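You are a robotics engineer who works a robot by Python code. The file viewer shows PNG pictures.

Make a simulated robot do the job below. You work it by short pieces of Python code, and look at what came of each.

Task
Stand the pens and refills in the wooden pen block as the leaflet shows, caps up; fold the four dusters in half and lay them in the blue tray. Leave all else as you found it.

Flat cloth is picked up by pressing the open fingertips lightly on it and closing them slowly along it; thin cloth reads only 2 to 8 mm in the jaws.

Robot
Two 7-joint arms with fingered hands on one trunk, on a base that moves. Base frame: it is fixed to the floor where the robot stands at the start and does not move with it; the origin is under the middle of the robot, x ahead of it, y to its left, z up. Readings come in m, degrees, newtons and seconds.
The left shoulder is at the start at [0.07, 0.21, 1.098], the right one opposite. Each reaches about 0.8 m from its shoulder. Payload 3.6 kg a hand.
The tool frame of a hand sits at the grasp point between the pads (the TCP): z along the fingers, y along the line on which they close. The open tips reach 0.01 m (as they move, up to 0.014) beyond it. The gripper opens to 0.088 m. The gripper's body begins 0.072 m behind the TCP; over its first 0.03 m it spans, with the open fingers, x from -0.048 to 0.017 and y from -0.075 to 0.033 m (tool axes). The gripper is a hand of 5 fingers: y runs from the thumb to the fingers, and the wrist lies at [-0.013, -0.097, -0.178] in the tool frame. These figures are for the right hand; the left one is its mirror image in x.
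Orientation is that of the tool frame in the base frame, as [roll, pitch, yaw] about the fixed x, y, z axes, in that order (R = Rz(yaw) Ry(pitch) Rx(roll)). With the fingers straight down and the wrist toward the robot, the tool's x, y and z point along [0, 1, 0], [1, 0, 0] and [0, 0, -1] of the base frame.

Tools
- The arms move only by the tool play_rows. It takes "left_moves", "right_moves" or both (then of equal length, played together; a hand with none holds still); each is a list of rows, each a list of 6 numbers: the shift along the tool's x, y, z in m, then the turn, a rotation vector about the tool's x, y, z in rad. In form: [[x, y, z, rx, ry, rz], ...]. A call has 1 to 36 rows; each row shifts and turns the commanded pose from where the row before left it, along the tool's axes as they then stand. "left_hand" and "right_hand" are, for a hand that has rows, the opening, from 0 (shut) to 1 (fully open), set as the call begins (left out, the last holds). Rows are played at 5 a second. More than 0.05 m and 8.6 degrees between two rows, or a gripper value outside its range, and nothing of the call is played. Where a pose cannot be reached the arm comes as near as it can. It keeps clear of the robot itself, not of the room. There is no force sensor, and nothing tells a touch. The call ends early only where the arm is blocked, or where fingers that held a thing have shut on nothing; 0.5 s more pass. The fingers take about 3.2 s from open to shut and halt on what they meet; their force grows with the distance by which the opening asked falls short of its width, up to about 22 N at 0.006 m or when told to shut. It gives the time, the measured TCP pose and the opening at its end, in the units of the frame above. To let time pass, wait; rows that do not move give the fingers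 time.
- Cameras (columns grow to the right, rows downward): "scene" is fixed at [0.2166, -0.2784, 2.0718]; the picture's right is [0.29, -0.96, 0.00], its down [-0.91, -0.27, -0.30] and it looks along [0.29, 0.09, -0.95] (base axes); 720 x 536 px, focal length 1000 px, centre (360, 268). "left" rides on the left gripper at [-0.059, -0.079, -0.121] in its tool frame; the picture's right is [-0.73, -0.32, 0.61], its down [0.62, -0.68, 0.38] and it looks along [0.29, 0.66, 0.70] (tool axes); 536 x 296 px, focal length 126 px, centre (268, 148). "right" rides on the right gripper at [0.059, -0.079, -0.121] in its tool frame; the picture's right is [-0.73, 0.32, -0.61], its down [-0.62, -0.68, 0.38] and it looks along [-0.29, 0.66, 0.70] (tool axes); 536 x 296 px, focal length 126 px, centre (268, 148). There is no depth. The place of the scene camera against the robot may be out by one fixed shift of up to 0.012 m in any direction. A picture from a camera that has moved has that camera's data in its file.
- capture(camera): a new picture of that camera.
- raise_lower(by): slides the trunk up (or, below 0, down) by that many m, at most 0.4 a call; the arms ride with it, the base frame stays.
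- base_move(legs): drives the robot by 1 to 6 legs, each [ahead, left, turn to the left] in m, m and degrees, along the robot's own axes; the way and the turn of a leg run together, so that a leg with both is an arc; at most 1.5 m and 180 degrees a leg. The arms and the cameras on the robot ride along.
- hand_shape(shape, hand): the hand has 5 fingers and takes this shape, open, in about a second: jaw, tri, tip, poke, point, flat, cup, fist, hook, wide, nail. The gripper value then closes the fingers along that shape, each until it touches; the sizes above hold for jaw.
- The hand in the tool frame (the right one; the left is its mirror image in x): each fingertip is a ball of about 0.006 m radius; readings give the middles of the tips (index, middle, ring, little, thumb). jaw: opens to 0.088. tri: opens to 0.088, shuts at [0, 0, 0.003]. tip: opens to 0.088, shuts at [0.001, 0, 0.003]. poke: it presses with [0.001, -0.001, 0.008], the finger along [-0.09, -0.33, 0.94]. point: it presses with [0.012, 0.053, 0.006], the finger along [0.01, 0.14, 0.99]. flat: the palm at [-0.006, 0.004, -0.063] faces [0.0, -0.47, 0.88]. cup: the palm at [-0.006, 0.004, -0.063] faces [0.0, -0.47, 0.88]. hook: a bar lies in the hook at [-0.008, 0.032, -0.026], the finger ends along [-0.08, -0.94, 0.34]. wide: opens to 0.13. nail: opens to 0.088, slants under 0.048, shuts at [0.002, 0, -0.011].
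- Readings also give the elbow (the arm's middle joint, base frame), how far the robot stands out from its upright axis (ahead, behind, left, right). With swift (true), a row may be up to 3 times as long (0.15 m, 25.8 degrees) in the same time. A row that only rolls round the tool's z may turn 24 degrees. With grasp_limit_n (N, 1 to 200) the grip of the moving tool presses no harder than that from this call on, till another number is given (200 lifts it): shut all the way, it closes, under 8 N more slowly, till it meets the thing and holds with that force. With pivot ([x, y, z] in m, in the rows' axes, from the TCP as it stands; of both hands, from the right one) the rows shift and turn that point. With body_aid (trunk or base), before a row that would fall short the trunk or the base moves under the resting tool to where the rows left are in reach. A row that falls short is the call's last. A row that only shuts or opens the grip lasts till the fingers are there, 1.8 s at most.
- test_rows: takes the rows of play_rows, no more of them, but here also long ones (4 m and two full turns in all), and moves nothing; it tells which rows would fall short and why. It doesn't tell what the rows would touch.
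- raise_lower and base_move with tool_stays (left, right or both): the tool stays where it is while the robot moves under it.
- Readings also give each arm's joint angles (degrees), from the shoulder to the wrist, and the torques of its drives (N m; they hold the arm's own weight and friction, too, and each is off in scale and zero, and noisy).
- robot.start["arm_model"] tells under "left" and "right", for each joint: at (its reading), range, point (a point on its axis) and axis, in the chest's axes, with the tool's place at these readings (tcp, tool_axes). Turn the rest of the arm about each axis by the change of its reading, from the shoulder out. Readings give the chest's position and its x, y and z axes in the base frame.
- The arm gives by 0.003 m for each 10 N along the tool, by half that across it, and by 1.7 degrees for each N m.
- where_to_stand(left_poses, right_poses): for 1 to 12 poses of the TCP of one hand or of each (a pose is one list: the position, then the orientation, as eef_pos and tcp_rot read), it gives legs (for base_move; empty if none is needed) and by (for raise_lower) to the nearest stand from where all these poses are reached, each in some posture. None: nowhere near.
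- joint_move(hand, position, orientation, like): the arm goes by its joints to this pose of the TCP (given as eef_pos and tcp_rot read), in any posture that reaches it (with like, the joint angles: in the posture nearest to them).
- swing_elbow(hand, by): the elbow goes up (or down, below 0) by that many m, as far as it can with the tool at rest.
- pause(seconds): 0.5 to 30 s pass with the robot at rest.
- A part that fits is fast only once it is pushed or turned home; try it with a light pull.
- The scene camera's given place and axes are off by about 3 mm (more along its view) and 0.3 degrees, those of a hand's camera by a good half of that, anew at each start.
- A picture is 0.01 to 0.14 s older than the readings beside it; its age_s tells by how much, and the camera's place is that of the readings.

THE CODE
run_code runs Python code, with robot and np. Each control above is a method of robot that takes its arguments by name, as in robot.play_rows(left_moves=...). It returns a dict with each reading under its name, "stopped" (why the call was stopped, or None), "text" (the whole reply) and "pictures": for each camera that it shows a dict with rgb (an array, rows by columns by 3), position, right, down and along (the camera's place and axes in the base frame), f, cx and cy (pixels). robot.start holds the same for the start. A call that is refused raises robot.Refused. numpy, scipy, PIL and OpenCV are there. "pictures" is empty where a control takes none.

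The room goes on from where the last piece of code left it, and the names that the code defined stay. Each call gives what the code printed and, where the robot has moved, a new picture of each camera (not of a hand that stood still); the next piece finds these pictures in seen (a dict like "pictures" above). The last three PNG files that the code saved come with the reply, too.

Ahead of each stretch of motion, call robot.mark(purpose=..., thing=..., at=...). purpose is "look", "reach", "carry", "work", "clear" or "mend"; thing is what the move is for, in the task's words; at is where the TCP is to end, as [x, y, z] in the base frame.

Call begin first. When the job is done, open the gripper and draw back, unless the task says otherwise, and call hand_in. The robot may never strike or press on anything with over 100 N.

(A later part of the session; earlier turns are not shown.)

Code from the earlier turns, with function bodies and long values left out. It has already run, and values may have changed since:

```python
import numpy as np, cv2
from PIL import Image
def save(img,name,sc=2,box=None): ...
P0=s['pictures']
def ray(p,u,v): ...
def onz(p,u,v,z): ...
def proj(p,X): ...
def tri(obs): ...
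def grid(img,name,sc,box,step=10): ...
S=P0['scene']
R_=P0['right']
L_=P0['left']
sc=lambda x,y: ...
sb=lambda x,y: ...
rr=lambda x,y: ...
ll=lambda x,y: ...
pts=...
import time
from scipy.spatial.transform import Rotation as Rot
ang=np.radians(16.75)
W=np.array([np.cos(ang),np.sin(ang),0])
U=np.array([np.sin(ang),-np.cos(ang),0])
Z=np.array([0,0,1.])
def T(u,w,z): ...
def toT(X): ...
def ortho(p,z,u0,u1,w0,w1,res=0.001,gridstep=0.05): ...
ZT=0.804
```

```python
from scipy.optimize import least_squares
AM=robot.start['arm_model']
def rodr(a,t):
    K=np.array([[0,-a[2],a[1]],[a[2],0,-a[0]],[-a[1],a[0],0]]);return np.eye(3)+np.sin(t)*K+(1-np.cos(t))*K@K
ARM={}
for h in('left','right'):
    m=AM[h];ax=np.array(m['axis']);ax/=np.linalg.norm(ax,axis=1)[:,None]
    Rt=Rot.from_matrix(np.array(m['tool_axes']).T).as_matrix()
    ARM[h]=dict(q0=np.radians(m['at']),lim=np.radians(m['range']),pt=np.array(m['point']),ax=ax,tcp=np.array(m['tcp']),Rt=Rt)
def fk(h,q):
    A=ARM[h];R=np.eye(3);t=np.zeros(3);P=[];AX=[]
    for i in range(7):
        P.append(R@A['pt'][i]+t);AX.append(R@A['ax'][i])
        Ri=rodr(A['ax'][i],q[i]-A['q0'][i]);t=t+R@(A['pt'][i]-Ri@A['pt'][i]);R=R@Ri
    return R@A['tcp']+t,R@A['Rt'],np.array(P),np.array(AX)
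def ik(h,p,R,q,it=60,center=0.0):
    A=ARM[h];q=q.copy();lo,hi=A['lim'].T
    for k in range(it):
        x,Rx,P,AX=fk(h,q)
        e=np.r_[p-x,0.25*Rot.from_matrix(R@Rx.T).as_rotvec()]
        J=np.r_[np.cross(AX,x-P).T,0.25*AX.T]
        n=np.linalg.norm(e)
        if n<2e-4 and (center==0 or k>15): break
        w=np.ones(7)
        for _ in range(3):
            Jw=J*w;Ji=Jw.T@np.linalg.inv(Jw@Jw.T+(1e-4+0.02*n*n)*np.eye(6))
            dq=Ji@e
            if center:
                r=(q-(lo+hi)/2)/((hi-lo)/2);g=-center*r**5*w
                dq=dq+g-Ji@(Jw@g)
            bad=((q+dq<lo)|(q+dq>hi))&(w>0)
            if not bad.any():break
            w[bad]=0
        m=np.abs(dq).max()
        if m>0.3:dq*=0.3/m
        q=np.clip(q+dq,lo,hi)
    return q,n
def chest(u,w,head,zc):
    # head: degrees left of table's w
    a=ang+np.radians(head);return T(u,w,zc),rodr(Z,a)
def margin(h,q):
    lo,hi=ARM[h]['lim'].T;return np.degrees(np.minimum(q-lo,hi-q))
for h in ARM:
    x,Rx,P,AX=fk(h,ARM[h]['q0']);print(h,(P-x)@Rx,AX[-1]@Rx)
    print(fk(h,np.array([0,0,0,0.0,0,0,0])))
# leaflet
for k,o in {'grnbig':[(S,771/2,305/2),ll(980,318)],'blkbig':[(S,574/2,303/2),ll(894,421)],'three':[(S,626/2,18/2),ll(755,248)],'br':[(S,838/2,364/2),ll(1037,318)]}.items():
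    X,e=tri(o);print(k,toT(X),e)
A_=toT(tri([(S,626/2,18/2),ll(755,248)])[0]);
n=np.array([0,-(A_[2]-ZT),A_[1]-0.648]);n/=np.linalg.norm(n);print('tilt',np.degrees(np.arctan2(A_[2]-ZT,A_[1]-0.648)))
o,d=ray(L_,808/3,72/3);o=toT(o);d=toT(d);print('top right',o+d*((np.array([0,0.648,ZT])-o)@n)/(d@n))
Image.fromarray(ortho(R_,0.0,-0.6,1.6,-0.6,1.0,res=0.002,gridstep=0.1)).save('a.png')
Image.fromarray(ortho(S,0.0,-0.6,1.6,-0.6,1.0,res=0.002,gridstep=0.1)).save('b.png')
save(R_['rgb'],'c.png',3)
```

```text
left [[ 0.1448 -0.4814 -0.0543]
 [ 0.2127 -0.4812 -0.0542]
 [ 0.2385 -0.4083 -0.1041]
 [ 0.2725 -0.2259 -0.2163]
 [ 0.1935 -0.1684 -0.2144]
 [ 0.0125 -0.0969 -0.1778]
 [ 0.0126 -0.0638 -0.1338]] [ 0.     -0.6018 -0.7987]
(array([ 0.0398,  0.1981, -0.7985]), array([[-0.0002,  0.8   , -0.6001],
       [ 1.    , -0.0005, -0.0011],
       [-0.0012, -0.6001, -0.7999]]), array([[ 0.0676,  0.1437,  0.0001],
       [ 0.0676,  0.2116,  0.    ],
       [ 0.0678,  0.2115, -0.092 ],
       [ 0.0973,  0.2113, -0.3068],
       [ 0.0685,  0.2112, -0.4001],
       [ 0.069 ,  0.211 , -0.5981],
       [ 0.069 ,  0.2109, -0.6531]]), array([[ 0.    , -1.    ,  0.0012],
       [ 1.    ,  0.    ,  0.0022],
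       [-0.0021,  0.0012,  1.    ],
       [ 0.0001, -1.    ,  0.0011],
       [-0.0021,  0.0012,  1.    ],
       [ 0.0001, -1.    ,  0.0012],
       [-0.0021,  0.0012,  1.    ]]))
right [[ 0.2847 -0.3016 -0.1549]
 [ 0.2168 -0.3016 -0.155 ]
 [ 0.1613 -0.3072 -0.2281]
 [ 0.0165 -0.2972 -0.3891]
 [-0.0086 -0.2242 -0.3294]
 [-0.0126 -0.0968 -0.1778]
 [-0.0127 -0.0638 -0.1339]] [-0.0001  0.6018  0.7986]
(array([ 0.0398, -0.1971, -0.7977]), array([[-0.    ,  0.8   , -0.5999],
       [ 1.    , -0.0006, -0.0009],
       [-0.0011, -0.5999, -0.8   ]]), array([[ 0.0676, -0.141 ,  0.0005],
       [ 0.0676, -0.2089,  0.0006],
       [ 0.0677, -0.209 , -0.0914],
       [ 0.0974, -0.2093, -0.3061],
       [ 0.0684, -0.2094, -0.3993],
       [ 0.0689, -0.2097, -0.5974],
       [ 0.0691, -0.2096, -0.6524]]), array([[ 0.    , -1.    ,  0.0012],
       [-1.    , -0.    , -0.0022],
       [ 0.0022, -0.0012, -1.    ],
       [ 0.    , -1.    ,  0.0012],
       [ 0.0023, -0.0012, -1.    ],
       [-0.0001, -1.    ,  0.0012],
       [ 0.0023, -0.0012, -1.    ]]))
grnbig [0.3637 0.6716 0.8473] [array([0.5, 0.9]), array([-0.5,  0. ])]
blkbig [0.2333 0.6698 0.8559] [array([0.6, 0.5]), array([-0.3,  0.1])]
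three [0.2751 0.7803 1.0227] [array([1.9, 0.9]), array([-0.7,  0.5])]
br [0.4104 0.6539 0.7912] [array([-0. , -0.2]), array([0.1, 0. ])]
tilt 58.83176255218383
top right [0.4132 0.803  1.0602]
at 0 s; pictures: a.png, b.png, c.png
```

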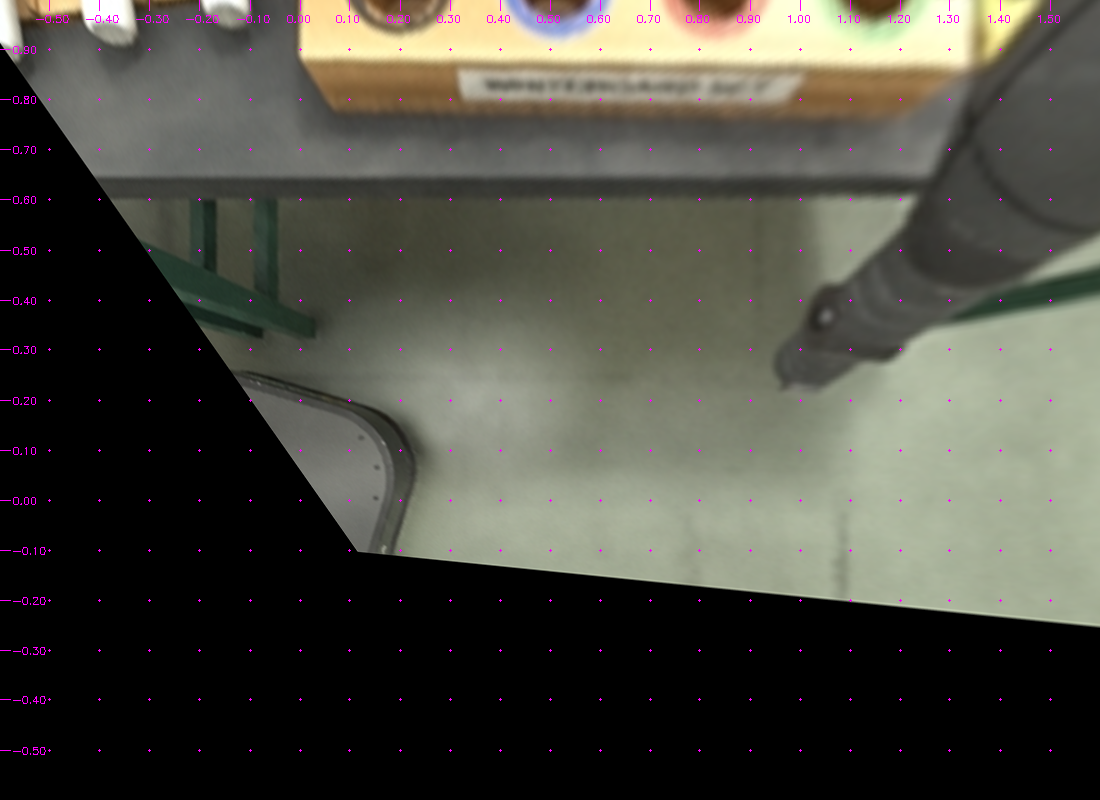

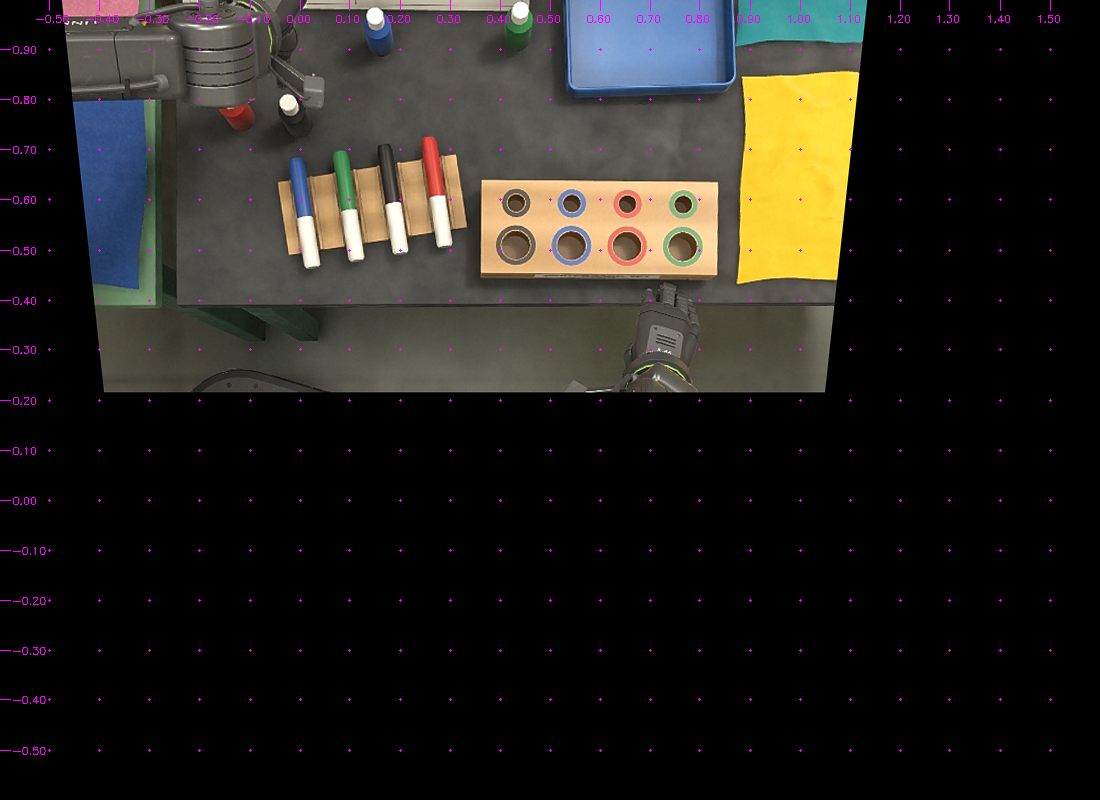

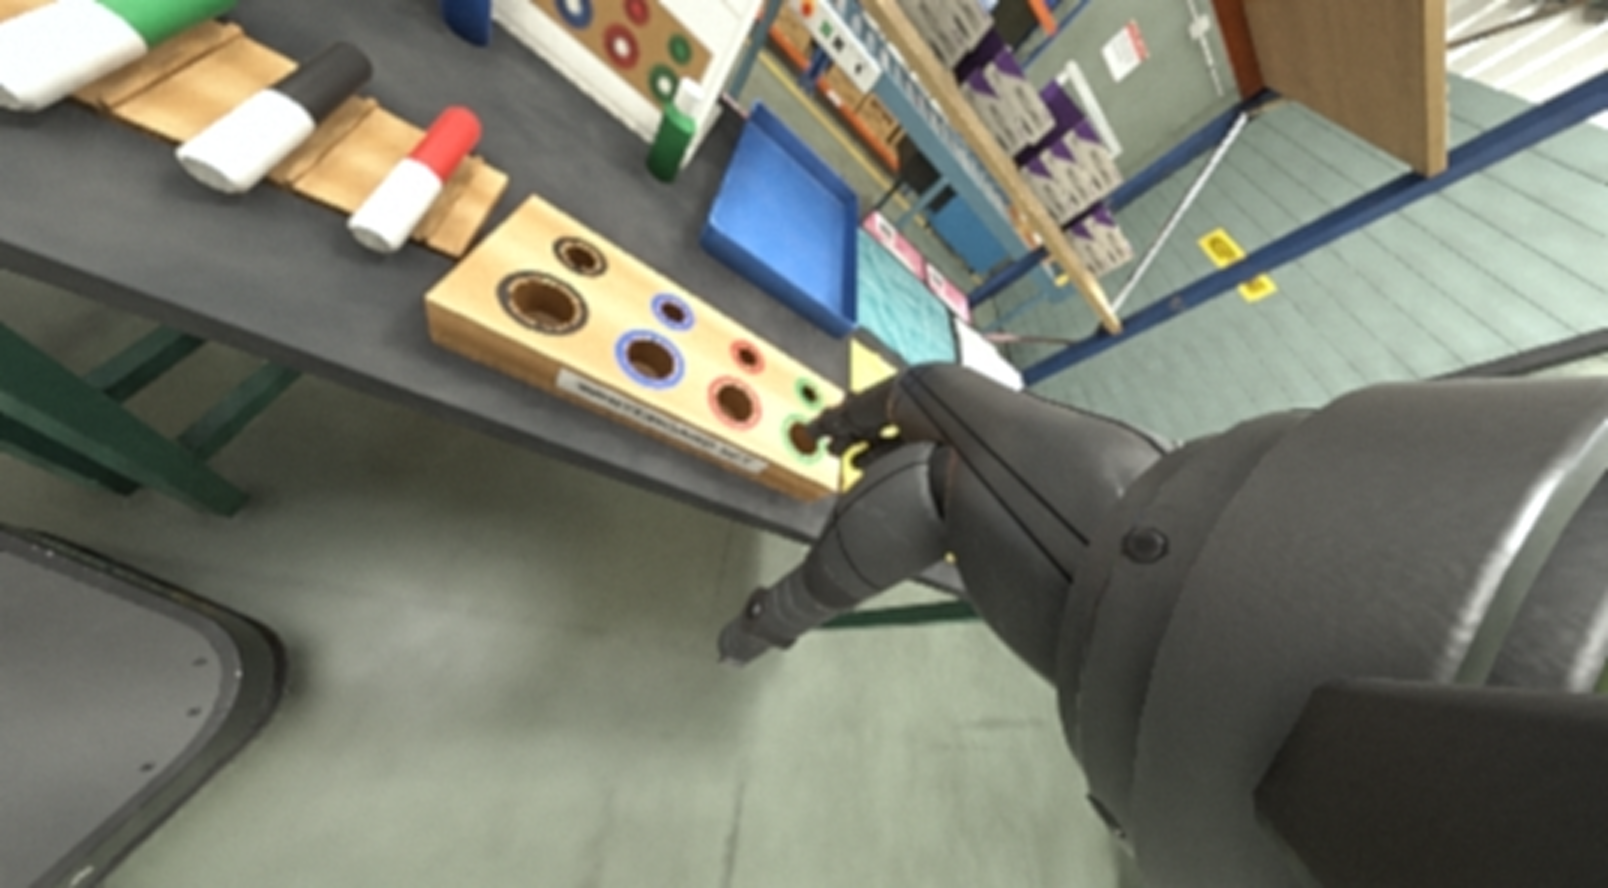

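```python
from scipy import ndimage as ndi
def sample(p,px):
    img=p['rgb'].astype(np.float32);px=np.asarray(px)
    return np.stack([ndi.map_coordinates(img[...,c],[px[...,1]-0.5,px[...,0]-0.5],order=1,mode='nearest') for c in range(3)],-1)
def fit_circle(p,c,r,z,rng=0.0025,sel=None):
    c=np.array(c[:2],float)
    for it in range(3):
        th=np.linspace(0,2*np.pi,72,endpoint=False);rs=np.linspace(r-rng,r+rng,41)
        X=np.zeros((72,41,3));X[...,0]=c[0]+np.cos(th)[:,None]*rs;X[...,1]=c[1]+np.sin(th)[:,None]*rs;X[...,2]=z
        v=sample(p,proj(p,X));g=np.linalg.norm(np.diff(ndi.gaussian_filter1d(v,3,axis=1),axis=1),axis=-1)
        k=g.argmax(1);re=(rs[k]+rs[k+1])/2
        P=c+np.c_[np.cos(th),np.sin(th)]*re[:,None]
        s=least_squares(lambda x:np.linalg.norm(P-x[:2],axis=1)-x[2],[*c,r],loss='soft_l1',f_scale=0.0003)
        c=s.x[:2];r=s.x[2]
    return np.r_[c,z],r,np.std(s.fun)
ZB=0.8425
names=['black','blue','red','green']
HS={};HB={}
for i,n in enumerate(names):
    c,r,e=fit_circle(S,T(0.3894+0.066*i,0.404,0),0.0165,ZB);HS[n]=c
    c2,r2,e2=fit_circle(S,c,0.010,ZB,0.0015)
    c3,r3,e3=fit_circle(R_,c,0.0165,ZB)
    print(n,'small',toT(c),round(r,4),round(r2,4),'right cam',toT(c3),round(r3,4))
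    c,r,e=fit_circle(S,T(0.3886+0.066*i,0.3535,0),0.0235,ZB);HB[n]=c
    c2,r2,e2=fit_circle(S,c,0.017,ZB,0.0015)
    c3,r3,e3=fit_circle(R_,c,0.0235,ZB)
    print(n,'big',toT(c),round(r,4),round(r2,4),'right cam',toT(c3),round(r3,4))
def fit_cyl_sil(p,A,B,r,ts,rng=0.003):
    # silhouette edge offsets of a cylinder A->B: returns per t (left,right) offsets and normal
    a=(B-A)/np.linalg.norm(B-A);out=[]
    for t in ts:
        C=A+(B-A)*t;v=C-p['position'];n=np.cross(a,v);n/=np.linalg.norm(n);o=[]
        for sg in(-1,1):
            rs=sg*np.linspace(r-rng,r+rng,61)
            val=np.mean([sample(p,proj(p,C+a*d+rs[:,None]*n)) for d in(-0.002,0,0.002)],0)
            g=np.linalg.norm(np.diff(ndi.gaussian_filter1d(val,4,axis=0),axis=0),axis=-1);k=g.argmax();o.append((rs[k]+rs[k+1])/2)
        out.append((t,C+n*(o[0]+o[1])/2,abs(o[1]-o[0])))
    return out
PEN={}
ZP=0.8185
for n,(e,c) in dict(blue=((468,858),(414,347)),green=((680,825),(620,315)),black=((893,792),(826,285)),red=((1105,758),(1032,252))).items():
    A=onz(*sb(*e),ZP);B=onz(*sb(*c),ZP)
    o=fit_cyl_sil(S,A,B,0.009,[0.08,0.15,0.25,0.35,0.42,0.6,0.7,0.8,0.88,0.92])
    print(n,toT(A),toT(B),np.linalg.norm(B-A),np.round([x[2] for x in o],4))
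    print('   ',np.round([toT(x[1]-(A+(B-A)*x[0]))[0]*1000 for x in o],1))
    oL=fit_cyl_sil(L_,A,B,0.009,[0.15,0.25,0.35,0.42,0.6,0.7,0.8,0.88,0.92])
    print('  L',np.round([toT(x[1]-(A+(B-A)*x[0]))[0]*1000 for x in oL],1),np.round([x[2] for x in oL],4))
    oL=fit_cyl_sil(R_,A,B,0.009,[0.15,0.25,0.35,0.42,0.6,0.7,0.8,0.88,0.92])
    print('  R',np.round([toT(x[1]-(A+(B-A)*x[0]))[2]*1000 for x in oL],1),np.round([x[2] for x in oL],4))
    PEN[n]=(A,B)
```

```text
black small [0.3904 0.4041 0.8425] 0.0167 0.0101 right cam [0.3887 0.4043 0.8425] 0.0161
black big [0.3899 0.3541 0.8425] 0.0235 0.0172 right cam [0.3882 0.3544 0.8425] 0.0228
blue small [0.4564 0.4037 0.8425] 0.0168 0.0101 right cam [0.4541 0.4035 0.8425] 0.0163
blue big [0.456  0.3536 0.8425] 0.0234 0.0168 right cam [0.4537 0.3536 0.8425] 0.0229
red small [0.5226 0.4029 0.8425] 0.0168 0.0102 right cam [0.5199 0.4022 0.8425] 0.016
red big [0.5221 0.3529 0.8425] 0.0234 0.0169 right cam [0.5193 0.353  0.8425] 0.023
green small [0.5886 0.4024 0.8425] 0.0168 0.0102 right cam [0.5909 0.4009 0.8425] 0.0138
green big [0.5881 0.3523 0.8425] 0.0235 0.0168 right cam [0.5891 0.3556 0.8425] 0.0223
blue [0.1451 0.3316 0.8185] [0.1253 0.4645 0.8185] 0.1343543401902753 [0.0194 0.0188 0.0192 0.019  0.019  0.0188 0.0187 0.0192 0.0191 0.0168]
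    [ 0.1  0.5 -0.1 -0.2 -0.3 -0.5 -0.4 -0.6 -0.7 -0. ]
  L [1.5 0.8 0.8 0.9 0.7 1.  1.1 1.6 0.5] [0.0178 0.0186 0.0188 0.0187 0.0185 0.0183 0.0183 0.0176 0.0186]
  R [ 0.   0.   0.   0.   0.  -2.  -0.3 -2.  -1.5] [0.0121 0.0121 0.0121 0.0121 0.0121 0.0174 0.0129 0.0174 0.0163]
green [0.1981 0.3399 0.8185] [0.1784 0.4731 0.8185] 0.13460533815296855 [0.019  0.019  0.019  0.0187 0.0197 0.0163 0.0191 0.0184 0.0186 0.0188]
    [ 0.5  0.4  0.5  0.4  0.1  1.2 -0.1 -0.3 -0.3 -0.3]
  L [ 0.6  0.7  0.8  0.9 -0.7  0.1  0.1  0.7  0.6] [0.0193 0.0184 0.0186 0.0186 0.0209 0.0223 0.0224 0.0182 0.0185]
  R [ 0.8  0.4  0.4  0.7  1.   1.  -1.1  0.   0.9] [0.0205 0.0189 0.0191 0.0199 0.0197 0.0191 0.0184 0.0173 0.0191]
black [0.2516 0.3483 0.8185] [0.2317 0.4812 0.8185] 0.1343577975311443 [0.0191 0.019  0.0188 0.0189 0.0187 0.0185 0.0182 0.0209 0.0182 0.0182]
    [ 0.3  0.2  0.4  0.2  0.1 -0.1 -0.1  1.1  0.  -0.2]
  L [ 0.1  0.5  0.8  0.7 -0.  -0.2 -0.2  0.2  0.1] [0.0195 0.0185 0.0185 0.0184 0.018  0.0183 0.0181 0.0183 0.0187]
  R [0.4 0.5 0.5 0.6 0.5 0.6 0.5 0.6 0.6] [0.019  0.019  0.0191 0.0188 0.0179 0.018  0.0172 0.0167 0.0168]
red [0.305  0.3569 0.8185] [0.2852 0.4901 0.8185] 0.13462602519064543 [0.0189 0.0186 0.019  0.0184 0.0185 0.0209 0.0212 0.0182 0.0185 0.0171]
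    [ 0.5  0.3  0.2  0.3  0.2  1.   0.8  0.  -0.1  0.5]
  L [-0.4 -0.4 -0.4 -0.1 -0.3 -0.1 -0.6 -0.6 -0.3] [0.0193 0.0187 0.0186 0.0182 0.0197 0.0193 0.0197 0.0191 0.0181]
  R [0.5 0.5 0.6 0.6 0.6 0.5 0.  0.6 0.6] [0.0191 0.0192 0.0191 0.019  0.018  0.018  0.0223 0.0193 0.0193]
at 0 s; pictures: none, as the robot has not moved
```

```python
rng=np.random.default_rng(0)
def mkR(y=None,z=None,x=None):
    nz=lambda v:np.asarray(v,float)/np.linalg.norm(v)
    z=nz(z)
    if y is not None:
        y=nz(y-z*(np.dot(y,z)));x=np.cross(y,z)
    else:
        x=nz(x-z*(np.dot(x,z)));y=np.cross(z,x)
    return np.c_[x,y,z]
def hd(deg): # horizontal direction, deg left of table w
    a=np.radians(deg);return W*np.cos(a)-U*np.sin(a)
def body_clear(h,q):
    x,Rx,P,AX=fk(h,q)
    pts_=[P[2]*(1-t)+P[3]*t for t in(.5,1)]+[P[3]*(1-t)+P[5]*t for t in(.33,.66,1)]+[P[6],x]
    d=[np.linalg.norm(np.maximum(np.abs(p_-[0.03,0,-0.15])-[0.06,0.06,0.45],0))-0.05-0.045 for p_ in pts_]
    return min(d)
def best_ik(h,ch,p,R,seeds=None,n=6):
    cp,cR=ch;pl=cR.T@(p-cp);Rl=cR.T@R;lo,hi=ARM[h]['lim'].T;best=(-99,None)
    sd=list(seeds or [])+[lo+(hi-lo)*rng.uniform(.15,.85,7) for _ in range(n)]
    for q0 in sd:
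        q,e=ik(h,pl,Rl,q0,it=50,center=0.15)
        if e<1e-3:
            m=min(margin(h,q).min(),body_clear(h,q)*500+10)
            if m>best[0]:best=(m,q)
    return best
a_pen=(PEN['red'][1]-PEN['red'][0]);a_pen/=np.linalg.norm(a_pen)
def pick_pose(n,th=0,g=0.100):
    A,B=PEN[n];t=np.radians(th)
    return A+a_pen*g,mkR(x=a_pen,z=-Z*np.cos(t)-a_pen*np.sin(t))
def place_pose(n,yaw,th=0,g=0.100,dz=0):
    t=np.radians(th);return HS[n]+Z*(g-0.03+dz),mkR(x=Z,z=hd(yaw)*np.cos(t)-Z*np.sin(t))
t0=time.time()
for st in [(0,0,-16.5,1.1),(0,0,-16.5,1.25),(0,0,-16.5,1.35),(0.1,0,-16.5,1.3),(0.1,-0.05,-30,1.3),(0,0,-35,1.3),(0,0,-35,1.2),(0.15,0,0,1.3)]:
    ch=chest(*st)
    r1=[best_ik('right',ch,*pick_pose(n))[0] for n in('blue','red')]
    r2=[[round(best_ik('right',ch,*place_pose(n,y))[0]) for n in('black','green')] for y in(-20,10,40)]
    print(st,np.round(r1),r2)
print(time.time()-t0)
```

```text
(0, 0, -16.5, 1.1) [-99 -99] [[17, 28], [14, 41], [25, 44]]
(0, 0, -16.5, 1.25) [-99.   6.] [[19, 17], [30, 54], [47, 29]]
(0, 0, -16.5, 1.35) [2. 8.] [[20, 38], [43, 38], [45, -99]]
(0.1, 0, -16.5, 1.3) [-99 -99] [[10, 31], [23, 51], [53, 41]]
(0.1, -0.05, -30, 1.3) [-99 -99] [[10, 22], [27, 48], [50, 30]]
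(0, 0, -35, 1.3) [-99.   8.] [[11, 29], [33, 40], [48, -99]]
(0, 0, -35, 1.2) [-99.   5.] [[23, 29], [43, 49], [53, 34]]
(0.15, 0, 0, 1.3) [-99 -99] [[5, 20], [23, 37], [39, 34]]
2.847999334335327
at 0 s; pictures: none, as the robot has not moved
```

```python
def pick_pose(n,h,th=0,g=0.100):
    A,B=PEN[n];t=np.radians(th);s=1 if h=='right' else -1
    return A+a_pen*g,mkR(x=s*a_pen,z=-Z*np.cos(t)-a_pen*np.sin(t))
def place_pose(n,h,yaw,th=0,g=0.100,dz=0):
    t=np.radians(th);s=1 if h=='right' else -1
    return HS[n]+Z*(g-0.03+dz),mkR(x=s*Z,z=hd(yaw)*np.cos(t)-Z*np.sin(t))
t0=time.time();res=[]
for h,us,heads in(('left',(0.45,0.55,0.65),(0,20,40)),('right',(-0.1,0,0.1),(-16.5,-35))):
  for u in us:
    for w in(0.0,0.07):
      for head in heads:
        for zc in(1.25,1.38):
            ch=chest(u,w,head,zc)
            r1=[best_ik(h,ch,*pick_pose(n,h),n=5)[0] for n in('blue','red')]
            if min(r1)<0: continue
            s=1 if h=='right' else -1
            r2=[[round(best_ik(h,ch,*place_pose(n,h,y*s),n=4)[0]) for n in('black','green')] for y in(-20,10,40)]
            print(h,u,w,head,zc,np.round(r1),r2)
print(time.time()-t0)
```

```text
left 0.55 0.0 0 1.38 [18.  4.] [[-18, -99], [12, -99], [35, 1]]
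left 0.55 0.07 20 1.38 [12.  4.] [[-38, -99], [-6, -99], [29, -33]]
left 0.65 0.0 0 1.38 [26. 15.] [[7, -99], [29, -13], [35, 14]]
left 0.65 0.07 0 1.38 [24.  9.] [[3, -99], [28, -38], [29, -7]]
left 0.65 0.07 20 1.25 [6. 5.] [[-7, -99], [24, -38], [33, -2]]
left 0.65 0.07 20 1.38 [16.  8.] [[-5, -99], [27, -37], [36, -2]]
right -0.1 0.0 -16.5 1.38 [ 5. 18.] [[20, -99], [30, -99], [-99, -99]]
7.742554664611816
at 0 s; pictures: none, as the robot has not moved
```

```python
BOT=dict(black=T(0.1265,0.5115,ZT),red=T(0.056,0.517,ZT),blue=T(0.227,0.606,ZT),green=T(0.392,0.613,ZT))
def tiltR(h,yaw,phi):
    s=1 if h=='right' else -1;t=np.radians(phi)
    return mkR(x=s*(Z*np.cos(t)+hd(yaw)*np.sin(t)),z=hd(yaw)*np.cos(t)-Z*np.sin(t))
for st in [(0.65,0,0,1.36),(0.7,0,0,1.36),(0.7,0.0,10,1.36),(0.7,0.03,10,1.38),(0.75,0.0,0,1.33),(0.7,-0.03,0,1.33)]:
    ch=chest(*st);print(st)
    for n in('blue','red'):
        m,q=best_ik('left',ch,*pick_pose(n,'left'),n=14);print('  pick',n,round(m),None if q is None else np.round(np.degrees(q)))
    for n in('black','green'):
      for y in(-20,-45):
        m,q=best_ik('left',ch,*place_pose(n,'left',y),n=14);print('  place',n,y,round(m),None if q is None else (np.round(np.degrees(q)),np.round(margin('left',q).min()),round(body_clear('left',q),3)))
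    for zc in(st[3],1.25):
        ch=chest(*st[:3],zc)
        print('  refills',zc,[[round(best_ik('left',ch,BOT[n]+Z*0.055,tiltR('left',y,55),n=5)[0]) for y in(-20,0,20)] for n in names],[[round(best_ik('left',ch,HB[n]+Z*0.025,tiltR('left',y,55),n=5)[0]) for y in(-30,0)] for n in ('black','green')])
```

```text
(0.65, 0, 0, 1.36)
  pick blue 24 [  58.   47. -118.   56. -121.   57.  -42.]
  pick red 10 [ 21. -13.  35.  65. -61. -70.  85.]
  place black -20 38 (array([ -23.,   15.,  -14.,   85., -121.,  -43., -131.]), np.float64(38.0), np.float64(0.096))
  place black -45 41 (array([-19.,  34., -24.,  81.,  43.,  40.,  77.]), np.float64(41.0), np.float64(0.163))
  place green -20 -1 (array([ -7.,   8., -52.,  74.,  80.,  72.,  27.]), np.float64(9.0), np.float64(-0.023))
  place green -45 28 (array([  -4.,   23.,  -57.,   82., -105.,  -53., -142.]), np.float64(28.0), np.float64(0.037))
  refills 1.36 [[27, 40, 3], [38, 33, 24], [39, 19, 36], [25, 19, 12]] [[20, 10], [-13, -38]]
  refills 1.25 [[26, 16, 16], [27, 19, 17], [38, 32, 21], [13, 13, 4]] [[9, 8], [-19, -99]]
(0.7, 0, 0, 1.36)
  pick blue 30 [ 37.   7.  69.  43. -71. -48.  67.]
  pick red 17 [  65.   36. -128.   62. -116.   64.  -30.]
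  place black -20 39 (array([ -24.,   20.,  -11.,   84., -122.,  -42., -125.]), np.float64(39.0), np.float64(0.121))
  place black -45 44 (array([-22.,  21.,   2.,  76.,  -3.,  37., 113.]), np.float64(44.0), np.float64(0.128))
  place green -20 12 (array([ -10.,   13.,  -46.,   80., -101.,  -67., -150.]), np.float64(14.0), np.float64(0.004))
  place green -45 38 (array([-14.,  23., -39.,  84.,  59.,  43.,  49.]), np.float64(38.0), np.float64(0.065))
  refills 1.36 [[47, 46, 31], [40, 27, -99], [-99, 21, -99], [29, 17, 18]] [[25, 20], [-3, -26]]
  refills 1.25 [[48, 27, 23], [37, 26, 22], [28, 36, 34], [20, 15, 8]] [[11, 10], [-99, -35]]
(0.7, 0.0, 10, 1.36)
  pick blue 21 [  54.   28. -111.   23. -115.   51.  -67.]
  pick red 14 [  62.   22. -121.   49. -118.   67.  -40.]
  place black -20 41 (array([-14.,  22., -24.,  80.,  62.,  40.,  52.]), np.float64(41.0), np.float64(0.126))
  place black -45 45 (array([ -9.,  32., -25.,  73.,  22.,  36.,  96.]), np.float64(45.0), np.float64(0.156))
  place green -20 11 (array([   1.,   13.,  -62.,   75.,  -93.,  -69., -151.]), np.float64(12.0), np.float64(0.003))
  place green -45 40 (array([ -4.,  22., -51.,  80.,  62.,  41.,  48.]), np.float64(40.0), np.float64(0.061))
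  refills 1.36 [[37, 41, 30], [-99, -99, -99], [-99, -99, -99], [34, 22, -99]] [[35, 19], [-9, -24]]
  refills 1.25 [[39, 25, 24], [12, 16, 21], [47, 41, 30], [13, 15, 7]] [[15, 13], [-5, -99]]
(0.7, 0.03, 10, 1.38)
  pick blue 30 [  36.    7.   47.   32.  116.   49. -101.]
  pick red 14 [ 23.  -8.  23.  53. -56. -67.  89.]
  place black -20 38 (array([ -17.,   20.,  -22.,   77., -126.,  -43., -121.]), np.float64(38.0), np.float64(0.12))
  place black -45 41 (array([-15.,  22., -10.,  70.,  -4.,  40., 111.]), np.float64(41.0), np.float64(0.129))
  place green -20 -1 (array([ -7.,  10., -54.,  71.,  75.,  66.,  34.]), np.float64(15.0), np.float64(-0.022))
  place green -45 31 (array([ -9.,  19., -47.,  77.,  51.,  42.,  55.]), np.float64(39.0), np.float64(0.042))
  refills 1.38 [[40, 24, 34], [27, 18, -99], [-99, -99, -99], [20, 24, -99]] [[38, 21], [5, -25]]
  refills 1.25 [[48, 24, 19], [33, 20, 18], [56, 33, 25], [17, 14, 2]] [[11, -99], [-15, -38]]
(0.75, 0.0, 0, 1.33)
  pick blue 36 [ 43.  14.  78.  39. -77. -45.  61.]
  pick red 16 [ 27.  -7.  47.  65. -60. -65.  71.]
  place black -20 39 (array([ -27.,   25.,   -5.,   89., -118.,  -37., -123.]), np.float64(39.0), np.float64(0.14))
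  place black -45 35 (array([ -19.,   50.,  -27.,   79., -129.,  -46.,  -94.]), np.float64(35.0), np.float64(0.204))
  place green -20 21 (array([-17.,  19., -38.,  92.,  80.,  60.,  27.]), np.float64(21.0), np.float64(0.038))
  place green -45 45 (array([-20.,  28., -30.,  93.,  57.,  36.,  52.]), np.float64(45.0), np.float64(0.103))
  refills 1.33 [[42, 32, 33], [39, 25, 15], [-99, -99, -99], [37, 25, 17]] [[22, 13], [20, -99]]
  refills 1.25 [[42, 31, 29], [46, 31, 26], [34, 22, 40], [25, 17, 12]] [[14, 3], [11, -18]]
(0.7, -0.03, 0, 1.33)
  pick blue 30 [ 42.   8.  69.  42. -74. -51.  67.]
  pick red 15 [  69.   35. -127.   61. -113.   66.  -34.]
  place black -20 41 (array([-21.,  24., -14.,  89.,  72.,  40.,  44.]), np.float64(41.0), np.float64(0.135))
  place black -45 46 (array([-20.,  31.,  -8.,  82.,  20.,  31.,  98.]), np.float64(46.0), np.float64(0.157))
  place green -20 17 (array([ -9.,  14., -45.,  86.,  84.,  64.,  23.]), np.float64(17.0), np.float64(0.019))
  place green -45 44 (array([-12.,  24., -38.,  90.,  67.,  37.,  42.]), np.float64(44.0), np.float64(0.083))
  refills 1.33 [[48, 38, 27], [38, 25, -99], [-99, 20, -99], [33, 23, -99]] [[26, 18], [10, -31]]
  refills 1.25 [[42, 29, 25], [39, 26, 23], [46, 37, 34], [19, 13, 6]] [[13, 10], [6, -36]]
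at 0 s; pictures: none, as the robot has not moved
```

```python
ST={}
def upd(r):
    ST.update({k:v for k,v in r.items() if k not in('pictures','text')});return r
upd(robot.start)
def pose(h): return np.array(ST[h+'_eef_pos']),Rot.from_euler('xyz',ST[h+'_tcp_rot'],degrees=True).as_matrix()
def base_T():
    x,y,a=ST['robot x, y, heading'];p=toT([x,y,0]);return p[0],p[1],a-np.degrees(ang)
def show():
    print('t',ST['time_s'],'stopped',ST['stopped'],'base',np.round(base_T(),3),'chest z',ST['chest position'][2])
    for h in('left','right'):
        print(' ',h,toT(pose(h)[0]),ST[h+'_tcp_rot'],'open',ST[h+'_opening'],'q',ST[h+'_joint angles'],'elbow',toT(ST[h+'_elbow']))
def leg_to(u,w,head):
    u0,w0,h0=base_T();th=np.radians(head-h0);d=T(u-u0,w-w0,0)
    dl=rodr(Z,ang+np.radians(h0)+th/2).T@d
    k=1 if abs(th)<1e-6 else (th/2)/np.sin(th/2)
    return [float(dl[0]*k),float(dl[1]*k),float(head-h0)]
ch=chest(0.72,-0.01,0,1.34)
print([[round(best_ik('left',ch,HB[n]+Z*0.025,tiltR('left',y,p),n=6)[0]) for y in(-60,-45,-30) for p in(45,55)] for n in names])
print([[round(best_ik('left',ch,BOT[n]+Z*0.055,tiltR('left',y,p),n=6)[0]) for y in(-20,0,20) for p in(45,55)] for n in names])
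pg,Rg=pick_pose('green','left')
robot.mark(purpose='reach',thing='green pen',at=pg.tolist())
r=upd(robot.raise_lower(by=0.24));show()
leg=leg_to(0.72,-0.01,0);print(leg)
r=upd(robot.base_move(legs=[leg]));show();print(r['text'])
```

```text
[[33, 22, 35, 31, 21, 31], [37, 32, 31, 28, 31, 22], [15, 29, 29, 28, 23, 22], [32, 29, 26, 15, 17, 12]]
[[42, 46, 42, 41, 41, 31], [37, 39, 23, 31, 16, -99], [-99, -99, -99, -99, -99, -99], [17, 35, 25, 25, 18, 17]]
t 3.6 stopped None base [ -0.001  -0.001 -16.55 ] chest z 1.3375
  left [0.1624 0.5305 1.282 ] [-179.8, -0.2, 90.2] open 0.0877 q [124.4, 16.3, -111.0, 93.9, 85.8, -68.7, 78.9] elbow [-0.1649  0.389   1.5   ]
  right [0.5182 0.2353 1.1814] [-179.9, -0.2, 90.0] open 0.0877 q [4.4, 142.8, -40.9, 129.4, -31.8, 3.3, 158.9] elbow [ 0.4149 -0.0476  1.572 ]
[0.0952979898425474, -0.7176307314636001, 16.55]
t 8.2 stopped None base [ 0.72  -0.012  0.05 ] chest z 1.3375
  left [0.7204 0.5446 1.2821] [-179.8, -0.1, 107.0] open 0.0877 q [124.4, 16.4, -111.0, 94.0, 85.8, -68.7, 78.9] elbow [0.4488 0.315  1.5   ]
  right [1.1465 0.3655 1.1824] [-179.9, -0.1, 106.9] open 0.0877 q [4.4, 142.9, -40.8, 129.5, -31.8, 3.4, 158.9] elbow [1.1307 0.0649 1.572 ]
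time_s: 8.2
left_eef_pos: [0.7291, -0.5329, 1.2821]
left_tcp_rot: [-179.8, -0.1, 107.0]
left_opening: 0.0877
left_shape: jaw
left_fingertips: [[-0.0045, 0.0492, 0.0013], [0.0093, 0.05, 0.0034], [0.0239, 0.0494, -0.0001], [0.0356, 0.0478, -0.0164], [-0.0004, -0.0496, 0.0008]]
left_joint angles: [124.4, 16.4, -111.0, 94.0, 85.8, -68.7, 78.9]
left_joint torques: [12.76, 0.77, 6.03, -2.12, -0.41, 0.09, -0.03]
left_elbow: [0.431, -0.339, 1.5]
right_eef_pos: [0.6804, -0.9925, 1.1824]
right_tcp_rot: [-179.9, -0.1, 106.9]
right_opening: 0.0877
right_shape: jaw
right_fingertips: [[0.0054, 0.049, 0.0023], [-0.0091, 0.0499, 0.0039], [-0.0236, 0.0498, 0.0004], [-0.0362, 0.0481, -0.0169], [0.0005, -0.0504, -0.0001]]
right_joint angles: [4.4, 142.9, -40.8, 129.5, -31.8, 3.4, 158.9]
right_joint torques: [4.51, 8.52, 2.06, -2.87, -0.11, -0.38, -0.01]
right_elbow: [0.388, -1.064, 1.572]
trunk travel left (down, up): [-0.873, 0.067]
robot x, y, heading: [0.1959, -0.6931, 16.8]
stands out: [0.62, 0.27, 0.34, 0.5]
chest position: [0.2012, -0.6921, 1.3375]
chest axes: [[0.9571, 0.2898, -0.0023], [-0.2898, 0.9571, 0.0003], [0.0023, 0.0003, 1.0]]
at 8 s; pictures: scene, right, left
```

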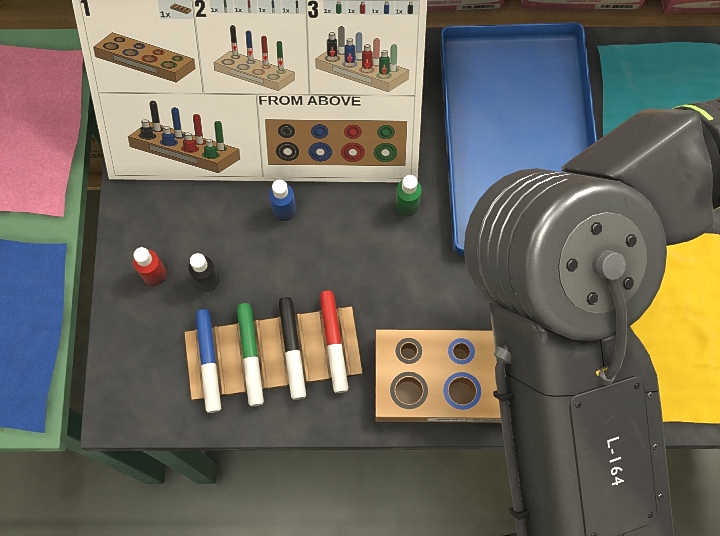

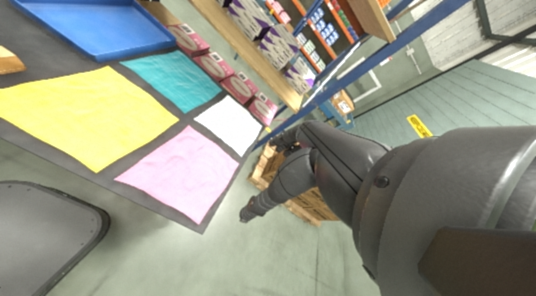

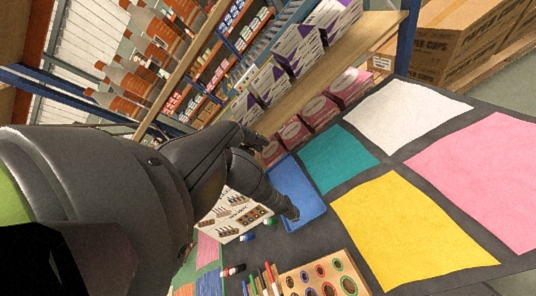

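```python
P1=dict(seen)
Image.fromarray(ortho(P1['left'],ZT,-0.9,1.4,0.15,1.0,res=0.0013,gridstep=0.1)).save('a.png')
Image.fromarray(ortho(P1['right'],ZT,0.4,1.5,0.1,1.0,res=0.001)).save('b.png')
save(P1['left']['rgb'],'c.png',9,(150,170,330,296))
```

```text
at 8 s; pictures: a.png, b.png, c.png
```

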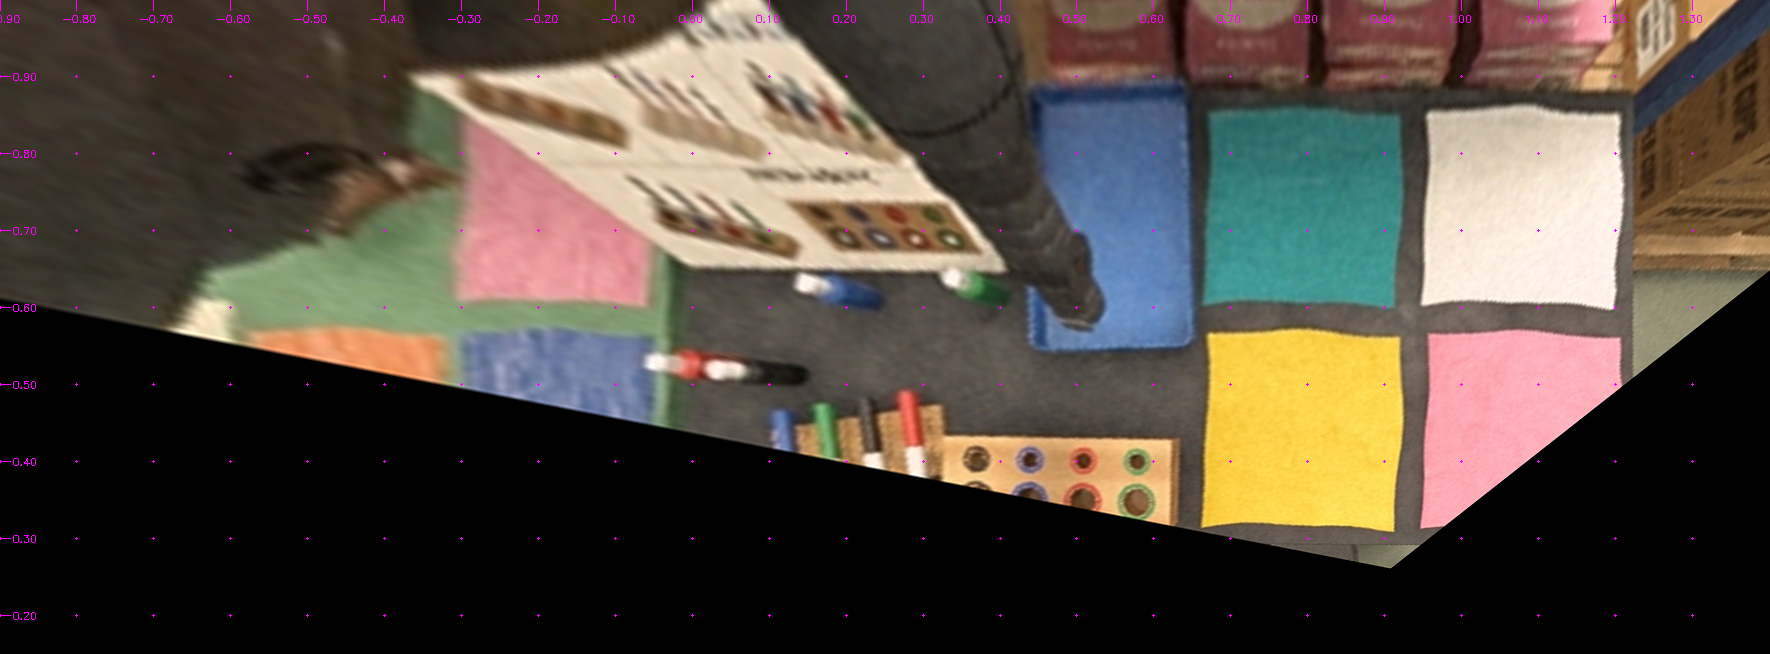

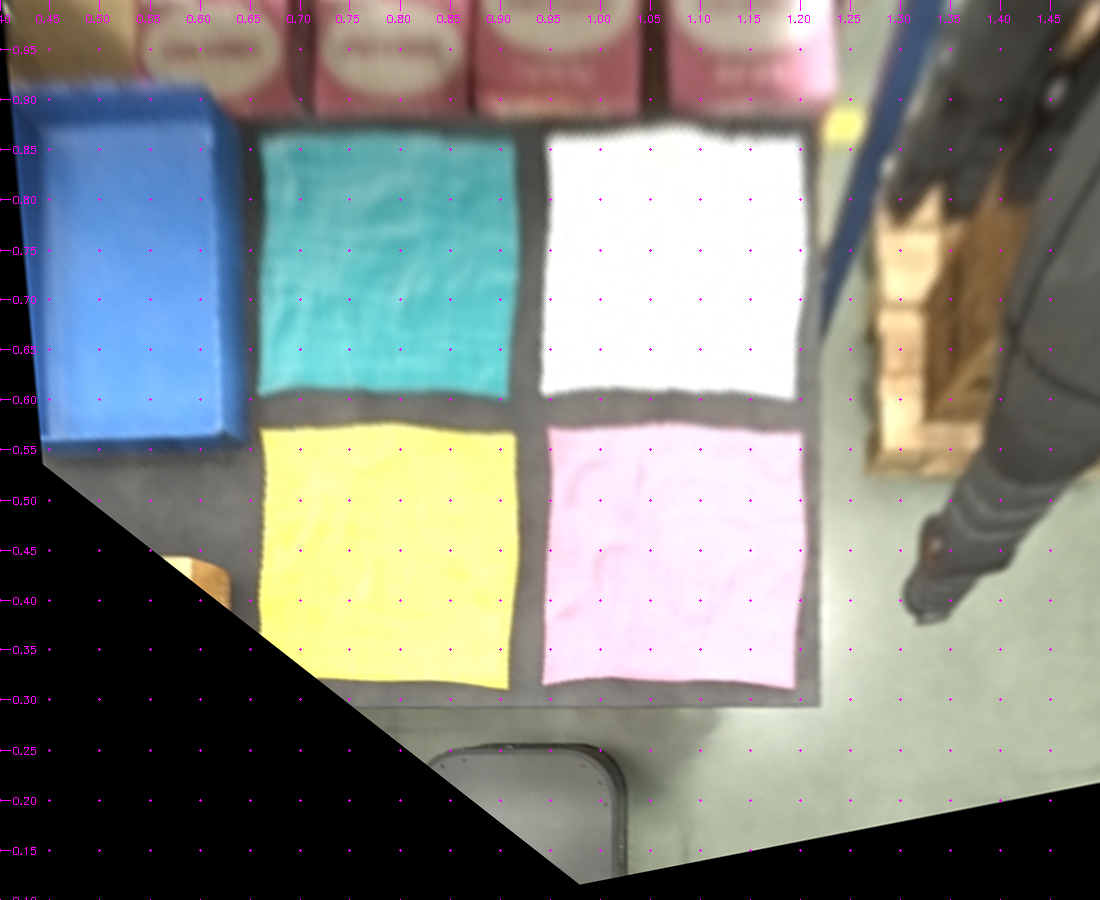

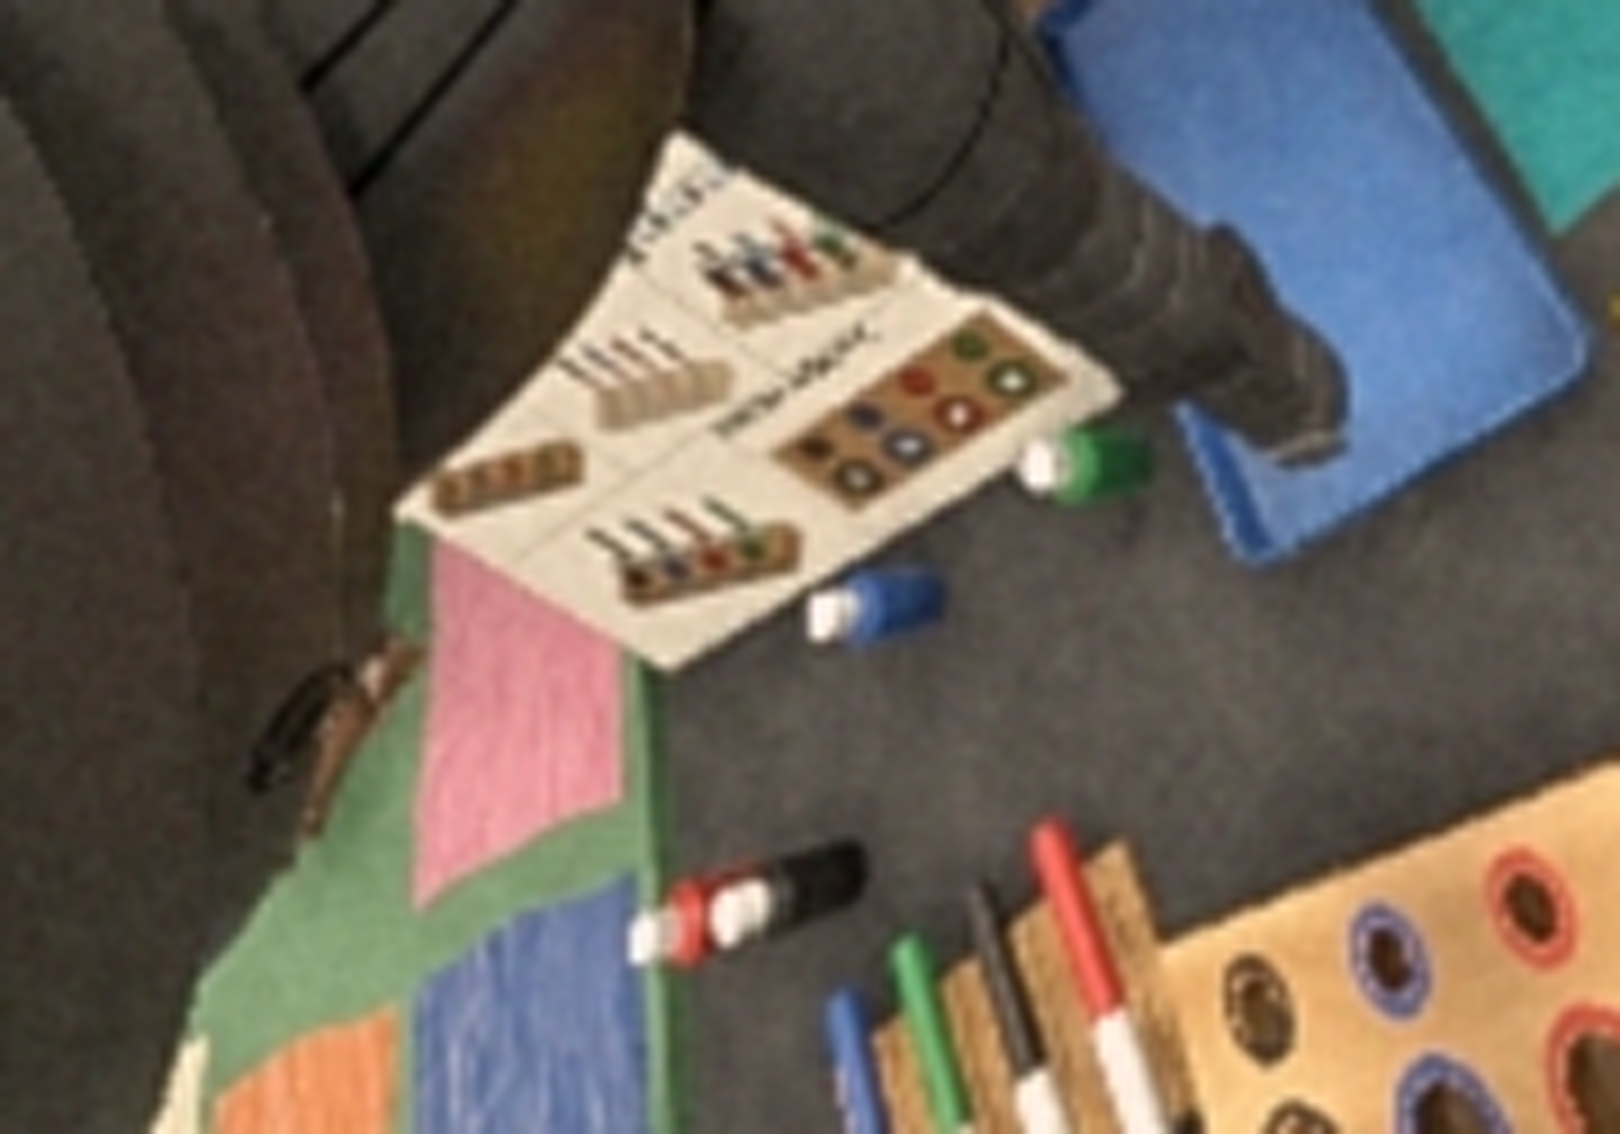

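```python
def plan(p0,R0,wps,win=2.0):
    # wps: (p,R,v[,wdeg]); piecewise linear in time, smoothed
    ts=[0];ps=[np.array(p0,float)];Rs=[R0]
    for w_ in wps:
        p,R=w_[0],w_[1];v=w_[2] if len(w_)>2 else 0.045;wd=w_[3] if len(w_)>3 else 8.2
        d=max(np.linalg.norm(p-ps[-1])/v,np.degrees(Rot.from_matrix(Rs[-1].T@R).magnitude())/wd,1e-3)
        ts.append(ts[-1]+d);ps.append(np.array(p,float));Rs.append(R)
    return sample_traj(np.array(ts),ps,Rs,win)
def sample_traj(ts,ps,Rs,win):
    from scipy.spatial.transform import Slerp
    n=int(np.ceil(ts[-1]+win-1e-6));ts=ts*(n-win)/ts[-1]
    sl=Slerp(ts,Rot.from_matrix(np.array(Rs)));ps=np.array(ps);out=[]
    for k in range(1,n+1):
        tt=np.clip(np.linspace(k-win,k,21),0,ts[-1])
        out.append((np.array([np.interp(tt,ts,ps[:,i]).mean() for i in range(3)]),sl(tt).mean().as_matrix()))
    return out
def rows_of(p,R,traj):
    rows=[]
    for p1,R1 in traj:
        rows.append([float(x) for x in np.r_[R.T@(p1-p),Rot.from_matrix(R.T@R1).as_rotvec()]]);p,R=p1,R1
    return rows
CMD={}
def go(h,wps,hand=None,win=2.0,test=False,start=None,**kw):
    p,R=start or pose(h)
    tr=plan(p,R,wps,win);rows=rows_of(p,R,tr)
    if test:
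        return robot.test_rows(**{h+'_moves':rows})['text']
    a={h+'_moves':rows}
    if hand is not None:a[h+'_hand']=float(hand)
    r=upd(robot.play_rows(**a,**kw));CMD[h]=tr[-1]
    pm,Rm=pose(h)
    print(len(rows),'rows; stopped',r['stopped'],'err mm',np.round(toT(pm-tr[-1][0])*1000,1),'deg',np.round(np.degrees(Rot.from_matrix(Rm@tr[-1][1].T).magnitude()),2),'open',ST[h+'_opening'],'q',ST[h+'_joint angles'])
    return r
def test_long(h,poses,start=None):
    p,R=start or pose(h)
    return robot.test_rows(**{h+'_moves':rows_of(p,R,poses)})['text']
seq=[]
for n in('green','red','blue','black'):
    pg,Rg=pick_pose(n,'left');pp,Rp=place_pose(n,'left',-45)
    seq.append([(pg+Z*0.09,Rg),(pg,Rg),(pg+Z*0.1,Rg),(pp+Z*0.06,Rp),(pp,Rp),(pp+Z*0.07-Rp[:,2]*0.03,Rp)])
print(test_long('left',seq[0]))
print(test_long('left',seq[0]+seq[1]))
```

```text
left hand would fall short: row 4 (row 4: the arm would meet the robot's body; short by 0.029 m and 7.0 degrees; another posture of the arm reaches the last pose; with body_aid the robot looks for a place from which the rows are in reach)
left fingertips at the last pose, as now bent (base frame): [[0.552, -0.392, 0.988], [0.554, -0.391, 0.974], [0.551, -0.39, 0.96], [0.536, -0.384, 0.947], [0.505, -0.478, 0.983]]
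left hand would fall short: row 4, 10, 11, 12 (row 4: the arm would meet the robot's body; short by 0.029 m and 7.0 degrees; another posture of the arm reaches the last pose; with body_aid the robot looks for a place from which the rows are in reach)
left fingertips at the last pose, as now bent (base frame): [[0.534, -0.328, 0.988], [0.535, -0.328, 0.974], [0.533, -0.326, 0.96], [0.518, -0.321, 0.947], [0.486, -0.415, 0.983]]
at 8 s; pictures: scene
```

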